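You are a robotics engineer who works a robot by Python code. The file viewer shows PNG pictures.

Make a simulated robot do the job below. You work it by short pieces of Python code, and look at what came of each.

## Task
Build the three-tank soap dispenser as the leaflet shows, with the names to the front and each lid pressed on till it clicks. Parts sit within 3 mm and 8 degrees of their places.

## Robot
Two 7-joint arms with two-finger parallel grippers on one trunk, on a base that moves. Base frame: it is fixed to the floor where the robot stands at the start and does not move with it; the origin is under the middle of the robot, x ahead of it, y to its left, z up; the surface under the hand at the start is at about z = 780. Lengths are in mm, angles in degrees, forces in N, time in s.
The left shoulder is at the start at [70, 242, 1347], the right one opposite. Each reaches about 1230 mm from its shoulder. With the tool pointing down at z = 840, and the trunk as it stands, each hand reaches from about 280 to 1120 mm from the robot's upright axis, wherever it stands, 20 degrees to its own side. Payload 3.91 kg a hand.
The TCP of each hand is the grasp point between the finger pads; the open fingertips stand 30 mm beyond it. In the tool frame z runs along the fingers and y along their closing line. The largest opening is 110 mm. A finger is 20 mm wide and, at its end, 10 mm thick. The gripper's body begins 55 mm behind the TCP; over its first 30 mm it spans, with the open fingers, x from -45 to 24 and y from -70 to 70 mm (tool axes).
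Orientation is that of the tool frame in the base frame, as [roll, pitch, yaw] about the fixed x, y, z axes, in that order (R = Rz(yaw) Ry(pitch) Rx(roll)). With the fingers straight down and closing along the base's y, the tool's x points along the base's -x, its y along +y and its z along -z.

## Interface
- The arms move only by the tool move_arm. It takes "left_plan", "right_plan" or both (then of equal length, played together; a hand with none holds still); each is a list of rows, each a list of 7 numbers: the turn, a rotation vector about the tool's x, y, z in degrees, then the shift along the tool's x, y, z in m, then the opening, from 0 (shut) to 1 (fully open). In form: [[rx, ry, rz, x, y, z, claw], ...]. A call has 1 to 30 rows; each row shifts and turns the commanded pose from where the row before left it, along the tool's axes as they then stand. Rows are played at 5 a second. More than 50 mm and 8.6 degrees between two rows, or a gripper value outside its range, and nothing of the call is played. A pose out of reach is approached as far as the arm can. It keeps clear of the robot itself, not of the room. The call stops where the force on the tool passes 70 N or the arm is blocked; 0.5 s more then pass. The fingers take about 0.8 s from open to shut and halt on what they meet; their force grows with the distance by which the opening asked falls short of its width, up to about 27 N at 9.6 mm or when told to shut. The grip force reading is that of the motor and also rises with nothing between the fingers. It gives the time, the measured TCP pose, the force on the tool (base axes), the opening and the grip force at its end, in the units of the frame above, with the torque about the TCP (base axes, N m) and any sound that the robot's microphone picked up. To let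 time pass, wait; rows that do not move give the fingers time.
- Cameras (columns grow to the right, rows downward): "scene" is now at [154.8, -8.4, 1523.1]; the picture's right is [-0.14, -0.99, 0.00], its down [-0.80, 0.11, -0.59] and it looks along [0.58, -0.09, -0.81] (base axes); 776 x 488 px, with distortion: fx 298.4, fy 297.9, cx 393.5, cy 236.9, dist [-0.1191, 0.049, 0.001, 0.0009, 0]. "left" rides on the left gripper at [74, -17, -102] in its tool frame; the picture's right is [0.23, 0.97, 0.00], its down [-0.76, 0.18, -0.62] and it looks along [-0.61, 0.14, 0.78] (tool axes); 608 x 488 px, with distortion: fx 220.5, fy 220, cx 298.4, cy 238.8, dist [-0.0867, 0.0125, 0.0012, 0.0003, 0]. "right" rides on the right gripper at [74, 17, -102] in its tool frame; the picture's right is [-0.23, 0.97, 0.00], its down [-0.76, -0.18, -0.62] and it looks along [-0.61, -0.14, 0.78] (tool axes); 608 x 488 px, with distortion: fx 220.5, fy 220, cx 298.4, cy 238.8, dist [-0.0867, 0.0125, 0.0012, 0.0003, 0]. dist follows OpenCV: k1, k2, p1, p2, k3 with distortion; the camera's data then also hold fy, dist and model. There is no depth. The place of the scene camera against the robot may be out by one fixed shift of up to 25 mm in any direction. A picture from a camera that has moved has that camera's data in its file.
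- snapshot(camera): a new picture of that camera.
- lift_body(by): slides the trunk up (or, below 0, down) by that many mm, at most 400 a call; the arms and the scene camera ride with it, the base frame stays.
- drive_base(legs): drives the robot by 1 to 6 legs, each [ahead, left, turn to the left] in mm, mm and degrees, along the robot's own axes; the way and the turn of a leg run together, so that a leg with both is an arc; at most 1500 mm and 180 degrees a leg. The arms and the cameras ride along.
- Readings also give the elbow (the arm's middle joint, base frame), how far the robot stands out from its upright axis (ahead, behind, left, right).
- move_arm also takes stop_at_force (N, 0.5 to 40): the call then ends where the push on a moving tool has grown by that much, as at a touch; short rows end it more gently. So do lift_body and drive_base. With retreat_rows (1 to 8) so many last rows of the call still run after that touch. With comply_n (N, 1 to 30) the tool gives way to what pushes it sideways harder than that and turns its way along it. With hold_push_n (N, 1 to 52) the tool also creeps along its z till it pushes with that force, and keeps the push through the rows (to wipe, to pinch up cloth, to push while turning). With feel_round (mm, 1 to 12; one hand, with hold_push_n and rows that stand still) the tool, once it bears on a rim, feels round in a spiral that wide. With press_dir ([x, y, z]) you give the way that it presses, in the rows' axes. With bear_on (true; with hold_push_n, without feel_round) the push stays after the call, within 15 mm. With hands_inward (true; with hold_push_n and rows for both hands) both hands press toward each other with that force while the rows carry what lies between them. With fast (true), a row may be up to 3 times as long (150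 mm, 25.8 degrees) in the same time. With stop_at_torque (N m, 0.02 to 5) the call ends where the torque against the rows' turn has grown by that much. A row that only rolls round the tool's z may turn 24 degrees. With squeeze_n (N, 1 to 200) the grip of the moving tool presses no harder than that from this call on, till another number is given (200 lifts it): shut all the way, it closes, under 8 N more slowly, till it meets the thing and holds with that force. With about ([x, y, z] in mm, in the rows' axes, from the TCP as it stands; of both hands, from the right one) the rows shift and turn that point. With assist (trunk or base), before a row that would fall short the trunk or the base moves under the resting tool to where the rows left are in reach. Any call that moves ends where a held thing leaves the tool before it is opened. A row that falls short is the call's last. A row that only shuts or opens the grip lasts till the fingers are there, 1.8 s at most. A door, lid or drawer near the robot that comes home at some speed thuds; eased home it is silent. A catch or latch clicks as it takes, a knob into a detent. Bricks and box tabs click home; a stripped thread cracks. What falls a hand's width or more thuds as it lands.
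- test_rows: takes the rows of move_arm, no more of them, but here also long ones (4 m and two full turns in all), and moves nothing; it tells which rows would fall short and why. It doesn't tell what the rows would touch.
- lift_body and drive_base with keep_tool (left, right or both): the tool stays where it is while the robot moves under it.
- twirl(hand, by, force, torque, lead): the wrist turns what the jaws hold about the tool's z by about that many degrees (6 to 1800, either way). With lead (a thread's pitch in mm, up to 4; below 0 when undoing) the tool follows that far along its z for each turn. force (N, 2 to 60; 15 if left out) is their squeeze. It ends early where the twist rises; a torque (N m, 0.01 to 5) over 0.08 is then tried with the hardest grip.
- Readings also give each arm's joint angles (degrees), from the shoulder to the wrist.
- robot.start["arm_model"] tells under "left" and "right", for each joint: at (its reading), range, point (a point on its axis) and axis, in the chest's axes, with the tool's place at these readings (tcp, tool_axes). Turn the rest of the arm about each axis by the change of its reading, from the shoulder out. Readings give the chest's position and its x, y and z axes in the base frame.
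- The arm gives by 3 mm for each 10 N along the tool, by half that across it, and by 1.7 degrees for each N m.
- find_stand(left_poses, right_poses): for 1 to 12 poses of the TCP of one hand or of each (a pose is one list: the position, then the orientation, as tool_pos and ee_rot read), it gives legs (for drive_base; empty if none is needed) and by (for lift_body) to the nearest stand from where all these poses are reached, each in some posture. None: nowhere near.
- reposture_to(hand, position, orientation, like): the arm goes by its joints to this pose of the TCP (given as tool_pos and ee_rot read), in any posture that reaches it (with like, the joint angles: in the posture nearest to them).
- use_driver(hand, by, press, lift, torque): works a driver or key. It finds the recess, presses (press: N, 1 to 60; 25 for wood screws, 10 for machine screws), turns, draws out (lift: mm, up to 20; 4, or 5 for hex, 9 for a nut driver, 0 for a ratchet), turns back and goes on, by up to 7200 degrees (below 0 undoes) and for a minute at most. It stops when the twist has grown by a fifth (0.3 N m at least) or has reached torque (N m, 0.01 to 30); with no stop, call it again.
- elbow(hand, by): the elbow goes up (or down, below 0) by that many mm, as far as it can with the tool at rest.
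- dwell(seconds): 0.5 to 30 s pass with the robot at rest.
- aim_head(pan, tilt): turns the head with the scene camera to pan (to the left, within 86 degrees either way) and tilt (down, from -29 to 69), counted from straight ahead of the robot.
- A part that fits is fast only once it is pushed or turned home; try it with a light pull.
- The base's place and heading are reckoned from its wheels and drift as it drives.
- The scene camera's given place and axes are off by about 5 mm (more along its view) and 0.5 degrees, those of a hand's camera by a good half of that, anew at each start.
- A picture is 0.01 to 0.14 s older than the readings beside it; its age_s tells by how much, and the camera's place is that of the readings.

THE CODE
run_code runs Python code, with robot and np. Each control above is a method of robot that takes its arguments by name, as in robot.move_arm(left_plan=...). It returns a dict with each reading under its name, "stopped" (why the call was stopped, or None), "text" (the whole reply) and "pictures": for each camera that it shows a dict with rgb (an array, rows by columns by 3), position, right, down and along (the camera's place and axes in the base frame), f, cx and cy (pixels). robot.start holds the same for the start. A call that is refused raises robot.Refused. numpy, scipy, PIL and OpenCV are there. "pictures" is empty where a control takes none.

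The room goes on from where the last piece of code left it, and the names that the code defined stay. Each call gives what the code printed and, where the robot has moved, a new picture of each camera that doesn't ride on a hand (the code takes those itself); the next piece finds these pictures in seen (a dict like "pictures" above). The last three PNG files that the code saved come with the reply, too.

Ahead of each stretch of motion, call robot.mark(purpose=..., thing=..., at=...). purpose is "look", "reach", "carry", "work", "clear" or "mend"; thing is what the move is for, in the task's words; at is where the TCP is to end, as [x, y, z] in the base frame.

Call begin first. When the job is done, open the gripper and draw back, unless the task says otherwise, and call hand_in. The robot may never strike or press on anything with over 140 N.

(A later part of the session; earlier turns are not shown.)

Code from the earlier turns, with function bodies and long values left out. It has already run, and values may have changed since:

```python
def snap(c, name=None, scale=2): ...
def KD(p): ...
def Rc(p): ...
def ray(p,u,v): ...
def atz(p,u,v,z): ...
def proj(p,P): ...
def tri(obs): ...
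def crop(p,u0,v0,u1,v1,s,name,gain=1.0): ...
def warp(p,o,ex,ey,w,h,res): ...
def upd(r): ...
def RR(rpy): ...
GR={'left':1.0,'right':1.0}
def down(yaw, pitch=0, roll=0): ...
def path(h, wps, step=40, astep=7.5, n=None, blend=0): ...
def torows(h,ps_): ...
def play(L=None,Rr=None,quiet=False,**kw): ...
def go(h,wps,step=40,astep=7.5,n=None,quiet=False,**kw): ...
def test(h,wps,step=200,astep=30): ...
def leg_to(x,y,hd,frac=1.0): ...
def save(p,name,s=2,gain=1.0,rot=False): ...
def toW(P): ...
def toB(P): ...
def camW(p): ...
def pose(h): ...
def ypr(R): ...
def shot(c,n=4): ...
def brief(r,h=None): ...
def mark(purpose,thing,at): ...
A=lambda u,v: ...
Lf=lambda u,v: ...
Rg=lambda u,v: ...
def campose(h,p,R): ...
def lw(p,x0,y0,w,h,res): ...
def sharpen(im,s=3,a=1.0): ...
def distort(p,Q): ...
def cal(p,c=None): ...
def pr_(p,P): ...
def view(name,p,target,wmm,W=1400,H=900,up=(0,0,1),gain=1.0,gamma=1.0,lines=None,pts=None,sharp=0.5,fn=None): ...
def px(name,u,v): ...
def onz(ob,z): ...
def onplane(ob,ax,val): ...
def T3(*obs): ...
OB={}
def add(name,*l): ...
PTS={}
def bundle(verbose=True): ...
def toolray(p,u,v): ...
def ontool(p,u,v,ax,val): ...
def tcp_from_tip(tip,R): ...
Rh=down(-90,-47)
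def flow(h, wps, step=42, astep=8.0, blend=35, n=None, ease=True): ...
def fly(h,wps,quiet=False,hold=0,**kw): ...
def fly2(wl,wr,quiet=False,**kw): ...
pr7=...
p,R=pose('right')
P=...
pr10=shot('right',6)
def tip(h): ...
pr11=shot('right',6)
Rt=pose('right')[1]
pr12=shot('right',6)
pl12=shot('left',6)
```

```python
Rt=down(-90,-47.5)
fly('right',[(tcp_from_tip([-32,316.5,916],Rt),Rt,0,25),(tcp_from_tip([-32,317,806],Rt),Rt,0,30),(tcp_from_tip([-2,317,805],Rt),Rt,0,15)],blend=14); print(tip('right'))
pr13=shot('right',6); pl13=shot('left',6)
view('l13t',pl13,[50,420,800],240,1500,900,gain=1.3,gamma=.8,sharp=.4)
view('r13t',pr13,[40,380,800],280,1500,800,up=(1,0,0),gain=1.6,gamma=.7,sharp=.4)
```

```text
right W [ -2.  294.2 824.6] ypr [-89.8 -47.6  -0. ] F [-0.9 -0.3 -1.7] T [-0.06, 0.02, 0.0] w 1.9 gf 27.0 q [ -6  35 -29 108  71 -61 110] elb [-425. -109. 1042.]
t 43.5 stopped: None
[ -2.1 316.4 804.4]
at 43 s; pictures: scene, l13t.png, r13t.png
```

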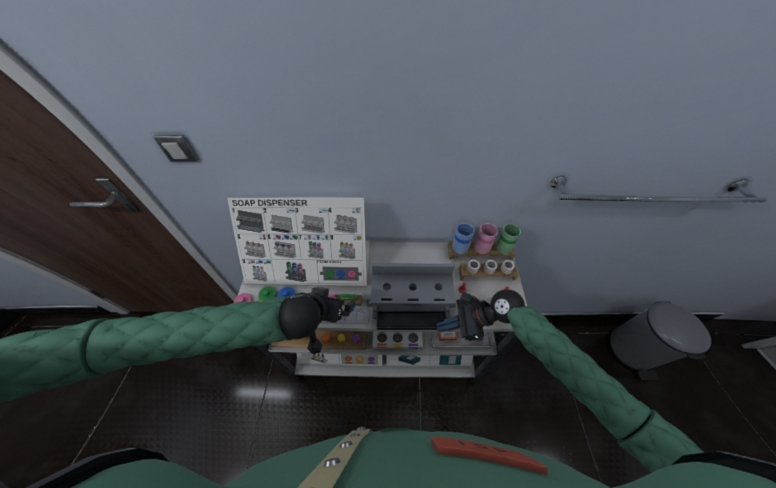

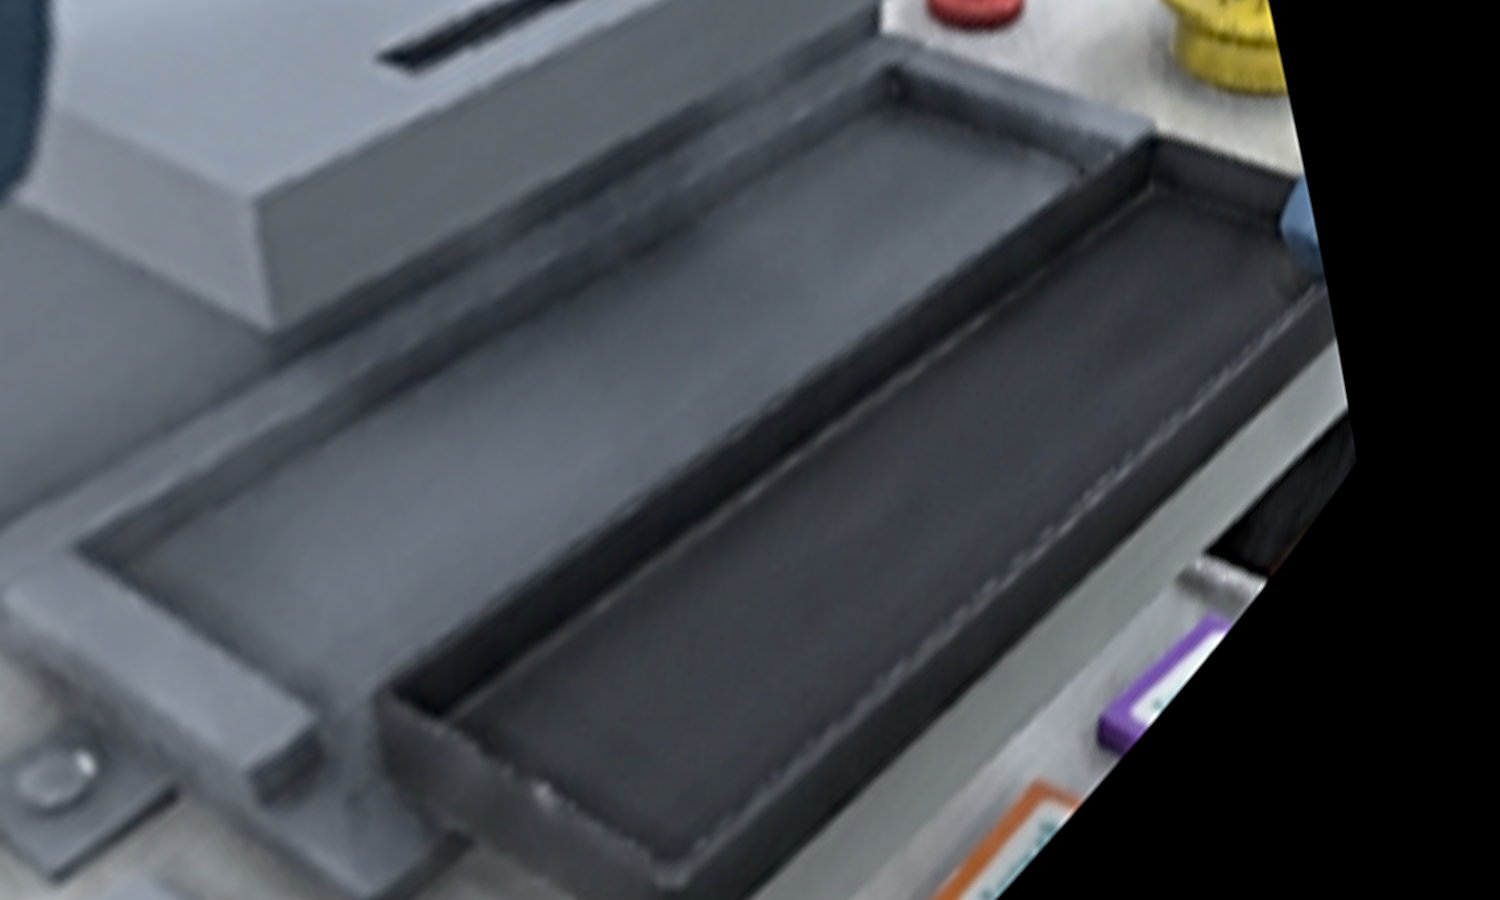

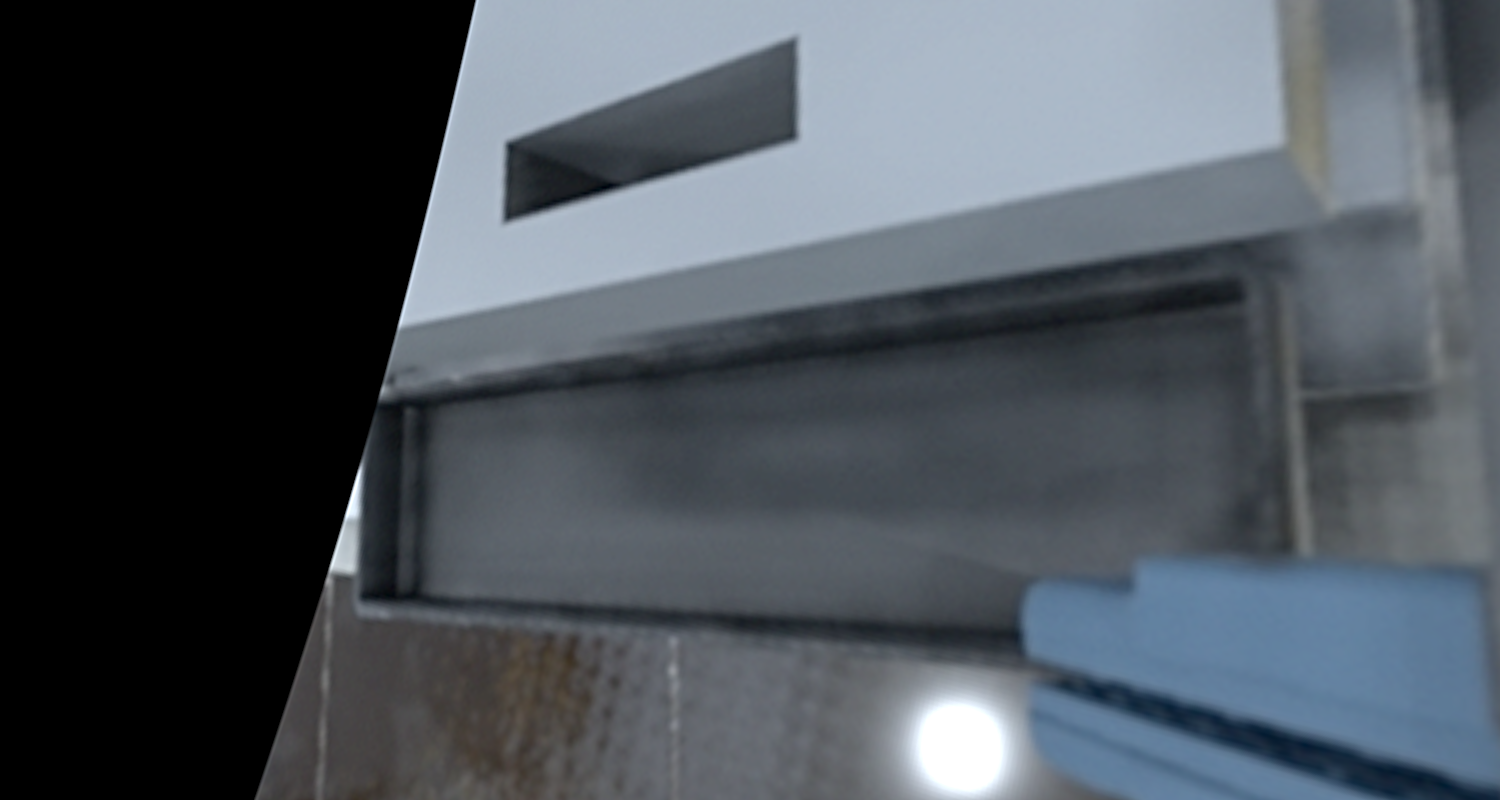

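```python
print('tray rearL top',onplane(px('l13t',378,690),0,52.4),'bottom',onplane(px('l13t',383,775),0,52.4),'frontL top',onplane(px('l13t',665,888),0,-3.6))
print('rail L inner top',onplane(px('l13t',316,716),0,60),'outer',onplane(px('l13t',248,772),0,60),'plate corner',onplane(px('l13t',368,893),0,37.5))
print('tray right outer',onz(px('r13t',1275,400),807),'rail outer',onz(px('r13t',1408,150),799.5),'plate',onz(px('r13t',1437,386),788),'deck corner',onz(px('r13t',1284,147),893.5))
print('slot',[onz(px('r13t',*a),893.5) for a in[(505,143),(800,35),(800,140),(503,222)]])
print('tray FL', T3(px('l13t',665,888),px('r13t',355,617)))
```

```text
tray rearL top [ 52.4 497.3 802.3] bottom [ 52.4 498.6 787. ] frontL top [ -3.6 501.8 806.4]
rail L inner top [ 60.  502.6 796.8] outer [ 60.  514.9 795.5] plate corner [ 37.5 514.8 787.5]
tray right outer [ 32.6 290.8 807. ] rail outer [ 64.  275.1 799.5] plate [ 35.1 274.8 788. ] deck corner [ 35.4 274.6 893.5]
slot [array([ 50.1, 334.9, 893.5]), array([ 50.2, 303.5, 893.5]), array([ 42.8, 303.5, 893.5]), array([ 42.9, 334.8, 893.5])]
tray FL (array([ -4.7, 501.2, 805.6]), [array([-1., -2.]), array([ 1.1, -1.3])])
at 43 s; pictures: none, as the robot has not moved
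```

```python
mark('carry','drip tray',tcp_from_tip([62,316,803],Rt))
r=go('right',[(tcp_from_tip([15,316,803.5],Rt),Rt,0,4),(tcp_from_tip([56,316,803],Rt),Rt,0,5),(tcp_from_tip([66,316,802.5],Rt),Rt,0,2)],stop_at_force=4); print(tip('right'))
pr14=shot('right',6); pl14=shot('left',6)
view('l14t',pl14,[70,420,800],240,1500,900,gain=1.3,gamma=.8,sharp=.4)
save(pr14,'right.png',2,1.5,True)
```

```text
right W [ 62.4 294.1 823. ] ypr [-90.4 -47.5  -0.2] F [-0.8  0.1  1.5] T [-0.02, 0.02, -0.01] w 1.9 gf 27.5 q [  0  33 -29 102  73 -64 109] elb [-374.  -91. 1031.]
t 47.8 stopped: stopped in row 19 (right hand): the force on the tool changed by as much as was asked; the commanded pose now lies on the row's line, as far along as the tool got
  > stopped in row 19 (right hand): the force on the tool changed by as much as was asked; the commanded pose now lies on the row's line, as far along as the tool got
[ 62.4 316.2 802.7]
at 48 s; pictures: scene, l14t.png, right.png
```

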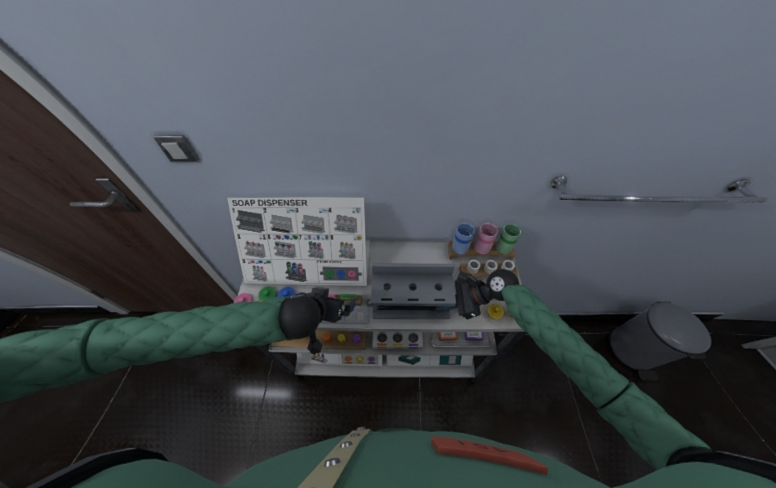

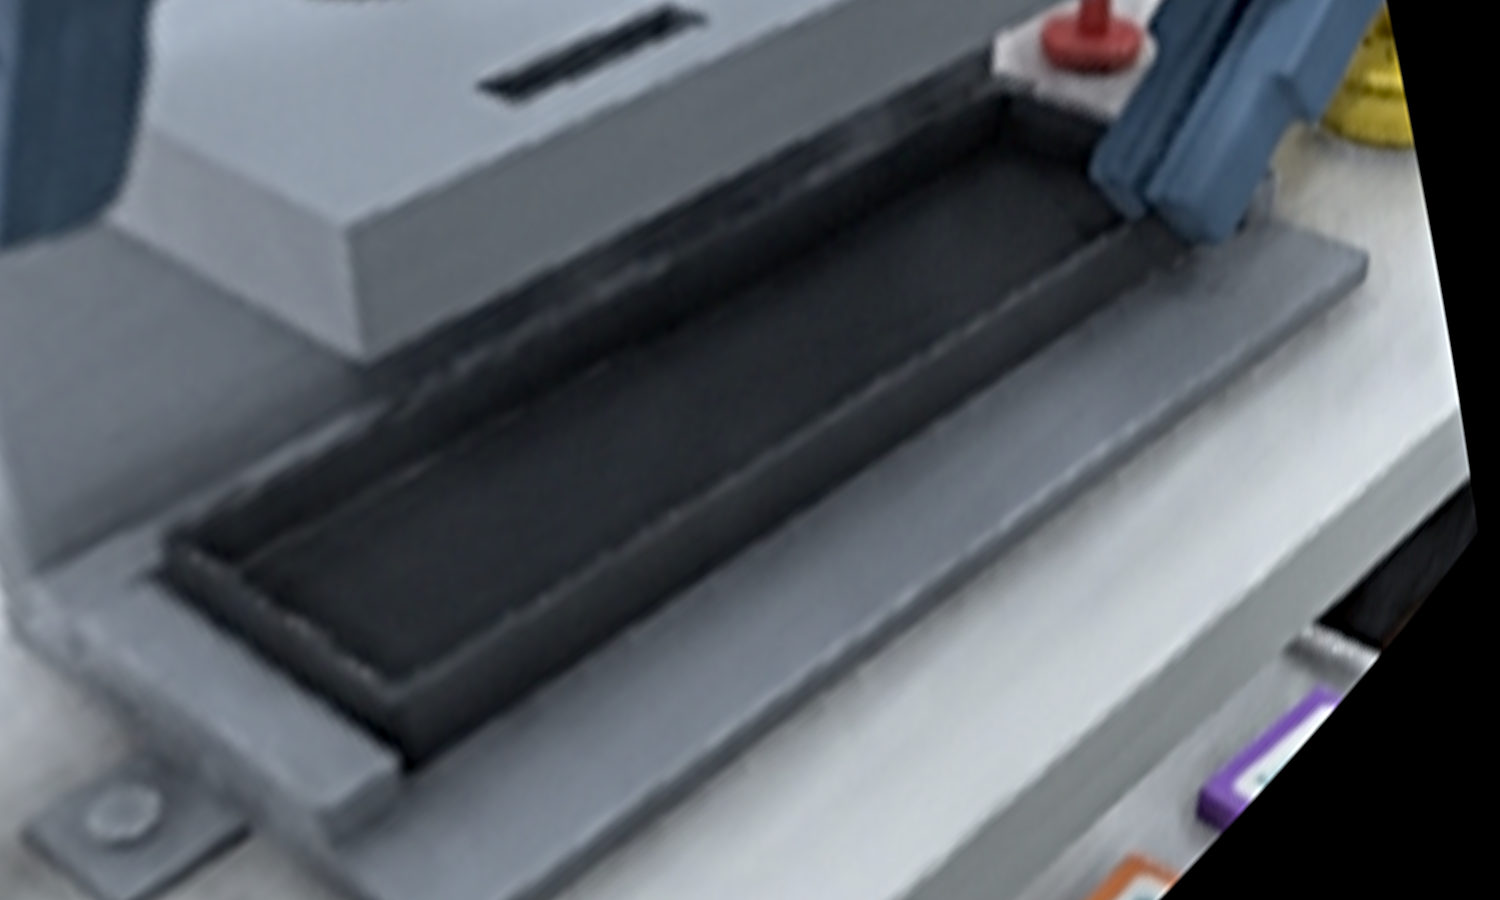

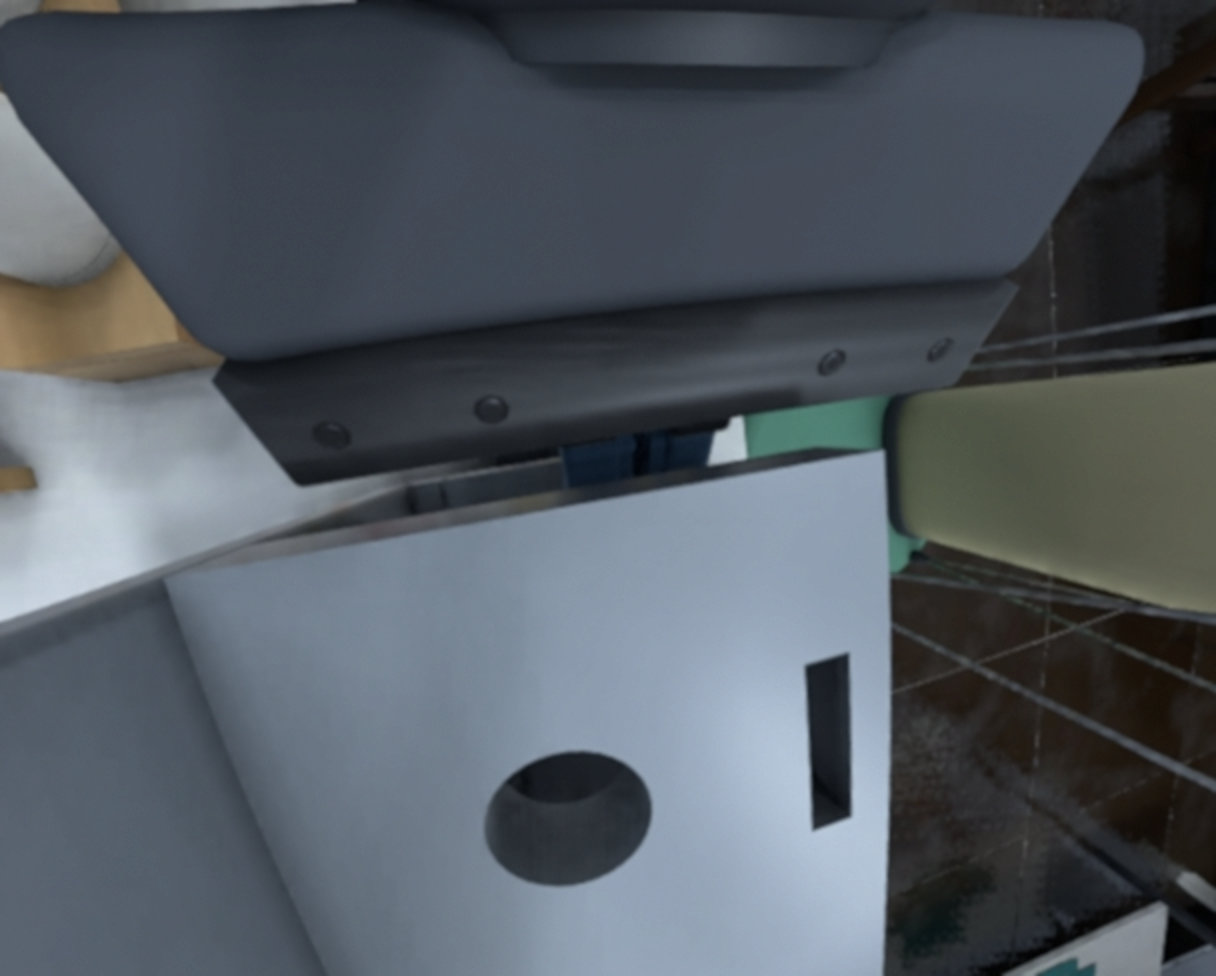

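```python
mark('clear','drip tray',[20,230,900])
p,R=pose('right')
P=path('right',[(p+[-.3,0,-1],R,.12)],n=1); P+=[P[-1]]*2; GR['right']=.12
P+=flow('right',[(p+[-.3,-14,17],R,.12,12),(p+[-25,-45,50],R,.2,25),([0,235,905],down(-70,-35),.3)],blend=15)
play(Rr=P)
pr15=shot('right',6); pl15=shot('left',8)
view('l15t',pl15,[80,420,800],220,1500,900,gain=1.4,gamma=.75,sharp=.4)
view('r15t',pr15,[80,380,800],260,1500,800,up=(0,0,1),gain=1.6,gamma=.7,sharp=.4)
```

```text
right W [  0.9 235.7 904.3] ypr [-69.7 -34.9   0.3] F [ 0.4 -0.2 -0.1] T [-0.01, -0.02, 0.0] w 32.7 gf 0.1 q [  2  45 -33 116  71 -78 107] elb [-362. -176. 1096.]
t 51.8 stopped: None
at 52 s; pictures: scene, l15t.png, r15t.png
```

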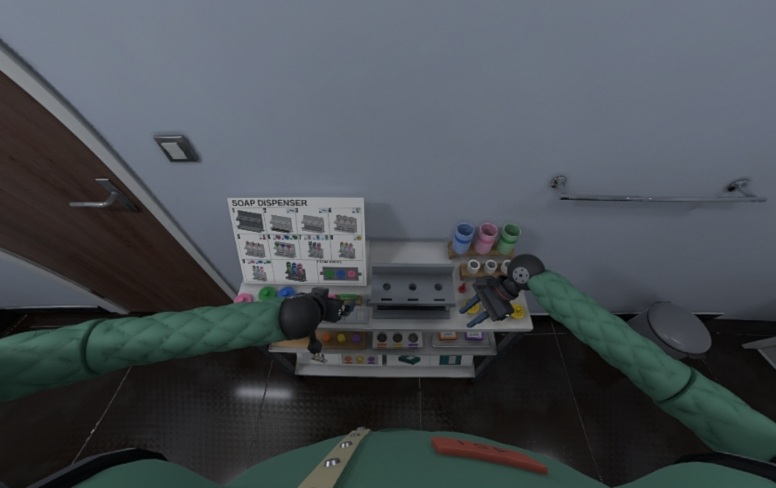

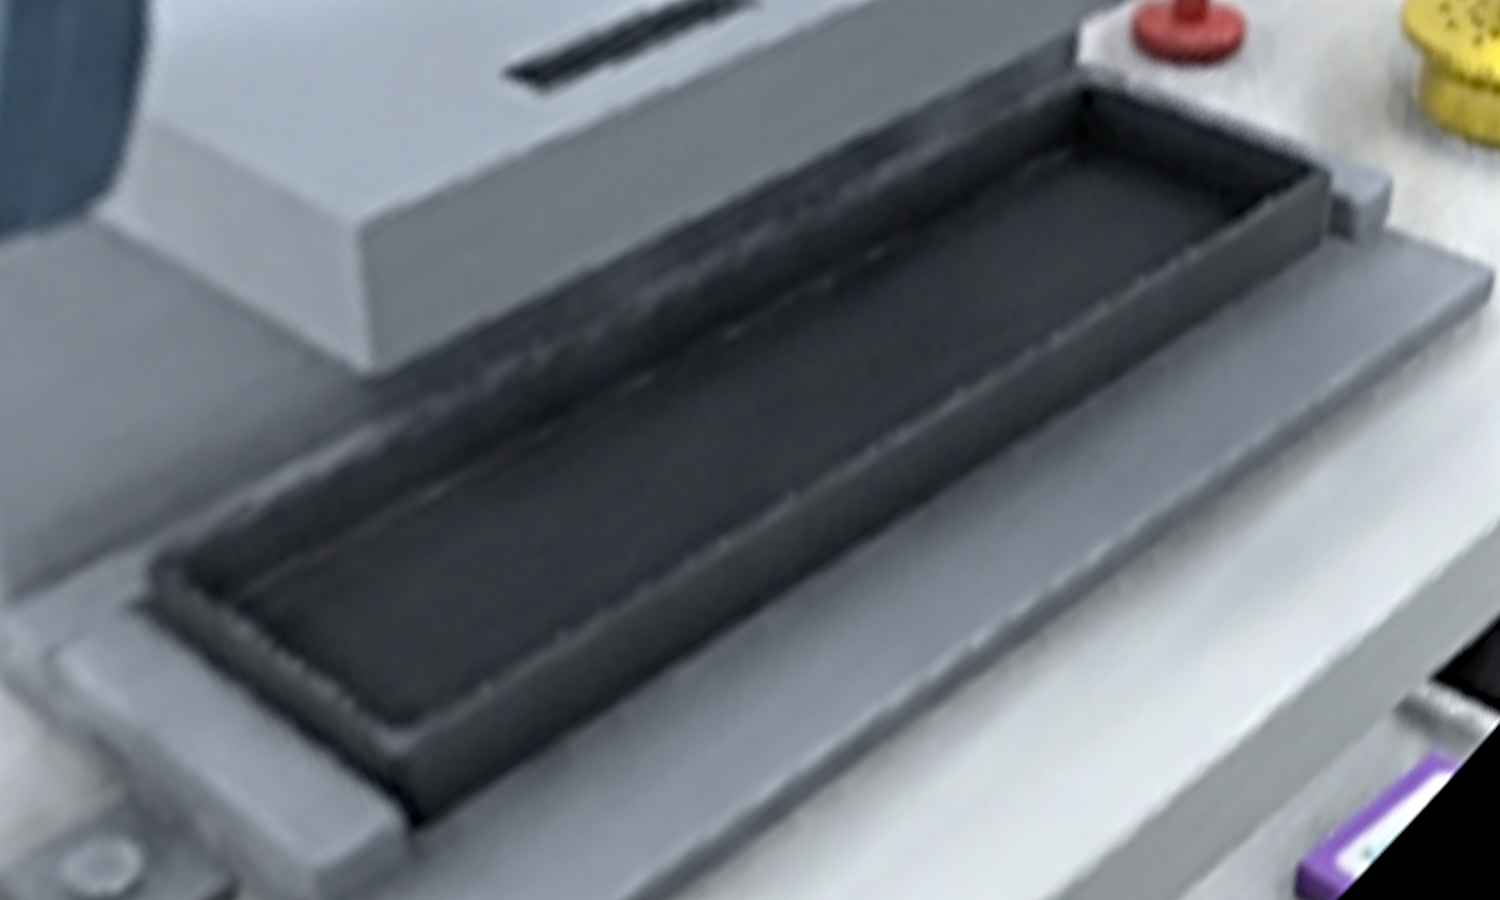

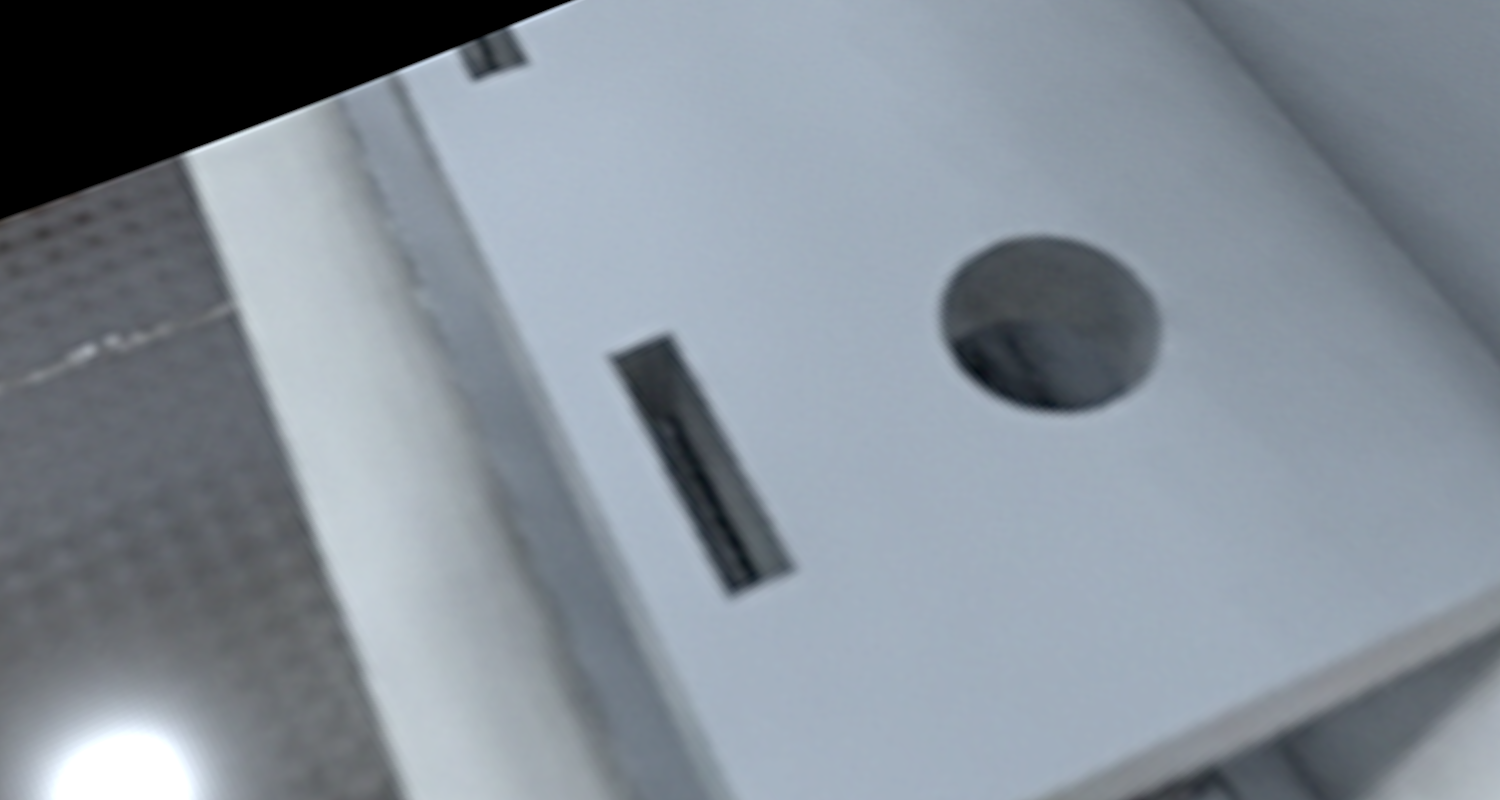

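```python
for nm,a in dict(FL=(395,752),FR=(1330,175),BL=(150,570),BR=(1088,82)).items(): print(nm,onz(px('l15t',*a),802.3))
print('railL',onz(px('l15t',408,822),797.5),'railR',onz(px('l15t',1357,207),797.5),onz(px('l15t',1392,184),797.5),'plateFR',onz(px('l15t',1494,272),788),'stop',onz(px('l15t',133,605),797.5))
view('r14d',pr14,[70,310,893],130,1200,1000,up=(1,0,0),gain=1.3,gamma=.8,sharp=.3)
```

```text
FL [ 63.7 499.4 802.3]
FR [ 63.6 290.8 802.3]
BL [116.1 499.2 802.3]
BR [116.8 290.2 802.3]
railL [ 57.2 503.1 797.5] railR [ 58.2 289.5 797.5] [ 58.3 277.7 797.5] plateFR [ 36.6 277.3 788. ] stop [117.  502.1 797.5]
at 52 s; pictures: r14d.png
```

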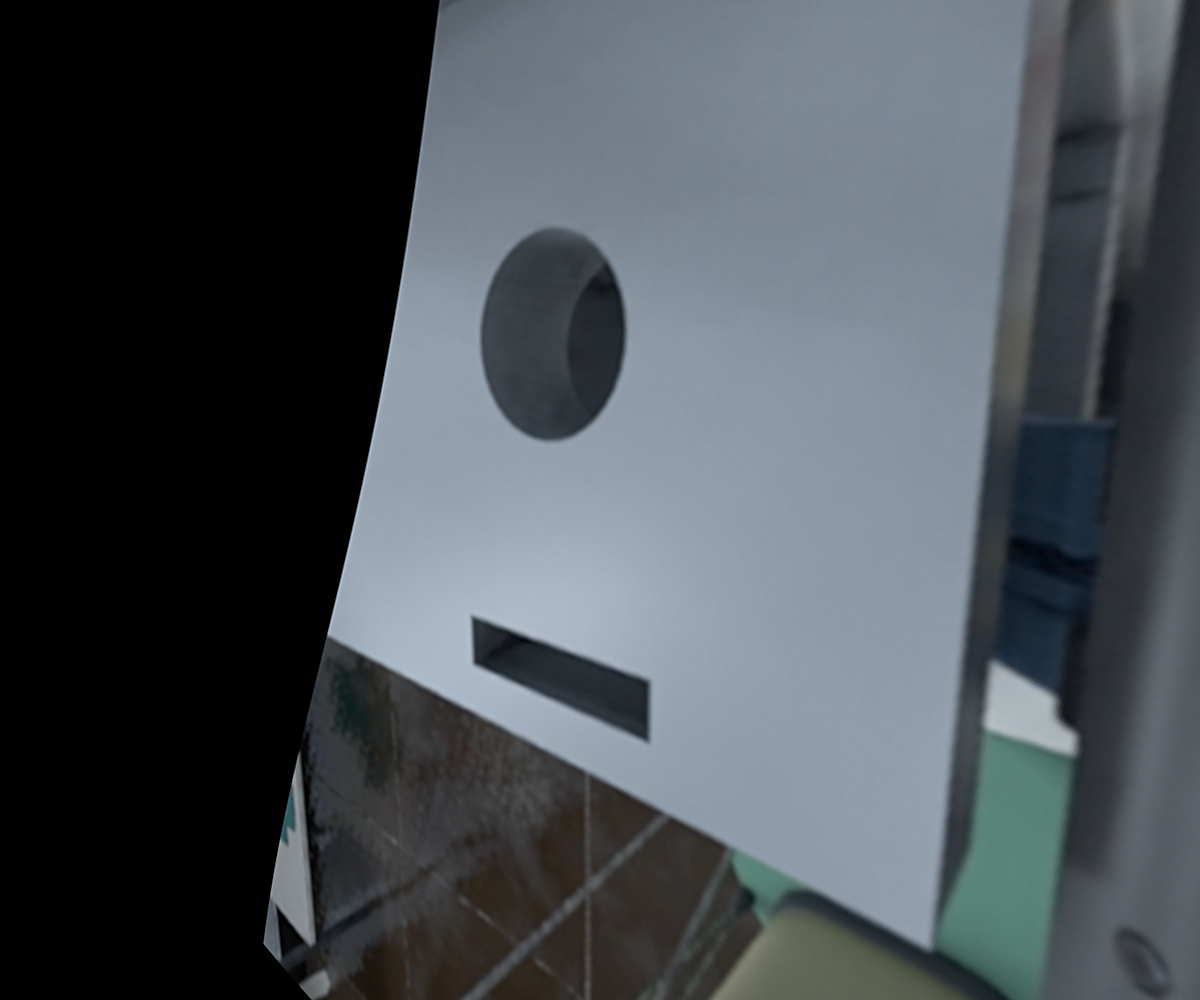

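```python
def diag(a,b,c,d):
    H=lambda p:np.array([*p,1.]); x=np.cross(np.cross(H(a),H(c)),np.cross(H(b),H(d))); return x[0]/x[2],x[1]/x[2]
add('sR',('r13t',*diag((505,143),(800,35),(800,140),(503,222))),('r14d',*diag((472,616),(650,681),(650,743),(474,664))),('r15t',*diag((607,355),(668,333),(798,570),(730,599))))
add('deckFR',('r13t',1284,147),('r14d',933,950),('r10t',1067,652),('r3f',1112,580))
add('plateFR',('r13t',1437,386),('l15t',1494,272))
add('deckFL',('l15t',357,226))
s=bundle(False)
for n in 'sL sM sR hL hM hR deckFL deckFR plateFR hdlFL hdlBR grFR grFL'.split(): print(n,PTS[n],np.round([np.hypot(*e) for e in T3(*OB[n])[1]],1))
Rg=down(0.9,70)
test('left',[(tcp_from_tip([10,629,830],Rg),Rg,.3),(tcp_from_tip([47.5,629,799],Rg),Rg,.3),(tcp_from_tip([47.5,396,825],Rg),Rg,.3),(tcp_from_tip([94,396,808],Rg),Rg,.3)])
```

```text
left [-0.5, -0.89, -7.18, -0.01, 0.29, -0.28]
right [2.49, 2.26, 0.72, -0.16, 0.0, -0.29]
scene [-11.09, 3.88, 8.73, 0.09, -0.11, 0.07]
sL [ 47.  471.2 891.3] [0.5 0.4 0.5 0.8 0.1 0.9]
sM [ 46.9 396.3 891.5] [0.6 0.5 0.4 0.6 0.1 0.8]
sR [ 47.4 321.3 891.7] [1.2 0.6 0.6 0.1 1.7 3.4 1.4]
hL [ 88.2 471.  891.2] [0.3 0.5 0.4 0.7 0.2]
hM [ 88.3 396.1 891.4] [0.4 0.2 0.2 0.4 0.1]
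hR [ 88.1 321.1 891.6] [0.5 0.1 0.6 0.5 0.2]
deckFL [ 36.  515.5 891.2] [0.7 1.  0.9 1.4 0.8 0.6]
deckFR [ 36.3 276.4 891.7] [0.2 1.3 0.9 0.3]
plateFR [ 36.4 276.9 786.4] [1.6 0.4 0.3 0.4 1.7 0.5]
hdlFL [ 25.8 634.9 802.6] [1.8 0.6 0.9]
hdlBR [ 56.4 623.5 802.4] [1.4 0.6 0.7]
grFR [ 20.4 529.7 782.5] [2.5 0.5 0.3 0.4]
grFL [ 17.5 728.6 780.7] [0.5 0.1]
every row is in reach
at 52 s; pictures: scene
```

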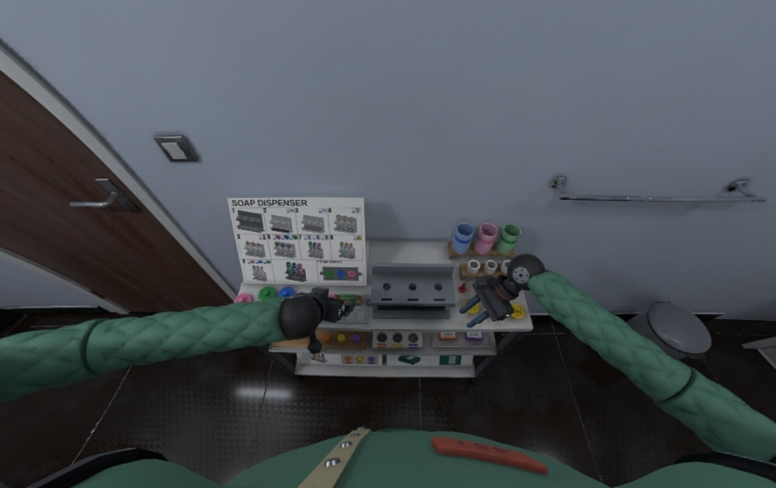

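```python
corn=[[62,290,801],[117,290,801],[117,500,801],[62,500,801],[89,396,801]]
for P,y,pt in [([-10,245,865],25,20),([0,240,880],20,35),([10,240,890],10,35),([10,240,890],0,30)]:
    c=cal(campose('right',P,down(y,pt))); print(P,y,pt,c['position'],pr_(c,corn).round().tolist())
save(pr7,'right.png',1)
```

```text
[-10, 245, 865] 25 20 [-110.2  221.6  936.8] [[316.0, 219.0], [303.0, 245.0], [438.0, 252.0], [467.0, 232.0], [390.0, 238.0]]
[0, 240, 880] 20 35 [-116.   220.2  923.3] [[323.0, 172.0], [311.0, 198.0], [450.0, 195.0], [483.0, 174.0], [400.0, 185.0]]
[10, 240, 890] 10 35 [-107.7  240.7  933.3] [[335.0, 151.0], [328.0, 182.0], [489.0, 167.0], [528.0, 137.0], [426.0, 159.0]]
[10, 240, 890] 0 30 [-101.6  261.1  943.2] [[346.0, 152.0], [346.0, 186.0], [531.0, 153.0], [576.0, 111.0], [451.0, 151.0]]
at 52 s; pictures: right.png
```

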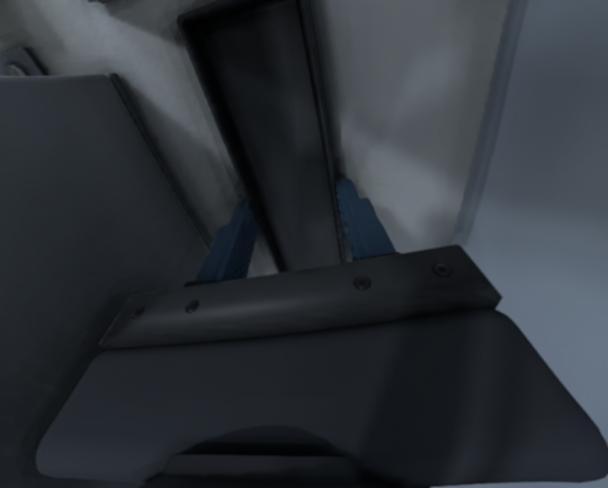

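```python
mark('reach','grate',tcp_from_tip([47,629,798],Rg))
Rg1=down(0.9,58)
fly2([(tcp_from_tip([15,629,842],Rg1),Rg1,.32)],[([-15,225,910],down(-30,0),.4),([-3,228,892],down(12,35),.45)],blend=20)
pl16=shot('left',8); pr16=shot('right',8)
save(pl16,'left.png',2,1,True)
view('l16g',pl16,[42,629,790],240,1600,600,gain=1,gamma=1,sharp=.4)
view('r16t',pr16,[80,380,810],260,1500,900,gain=1.6,gamma=.7,sharp=.4)
```

```text
left W [-10.3 628.  858.5] ypr [ 0.7 58.1  0.3] F [-0.7  0.4  0.2] T [0.0, -0.04, 0.0] w 34.7 gf 0.0 q [ 15  51 -79 120 -38 -69  97] elb [-320. 1072. 1138.]
right W [ -5.1 228.  891.4] ypr [12.  34.7  0. ] F [ 0.3 -0.3 -0.2] T [0.01, 0.02, -0.03] w 49.1 gf 0.1 q [ 11  55 -64 127   0 -62  66] elb [-324. -232. 1166.]
t 55.6 stopped: None
at 56 s; pictures: scene, left.png, l16g.png, r16t.png
```

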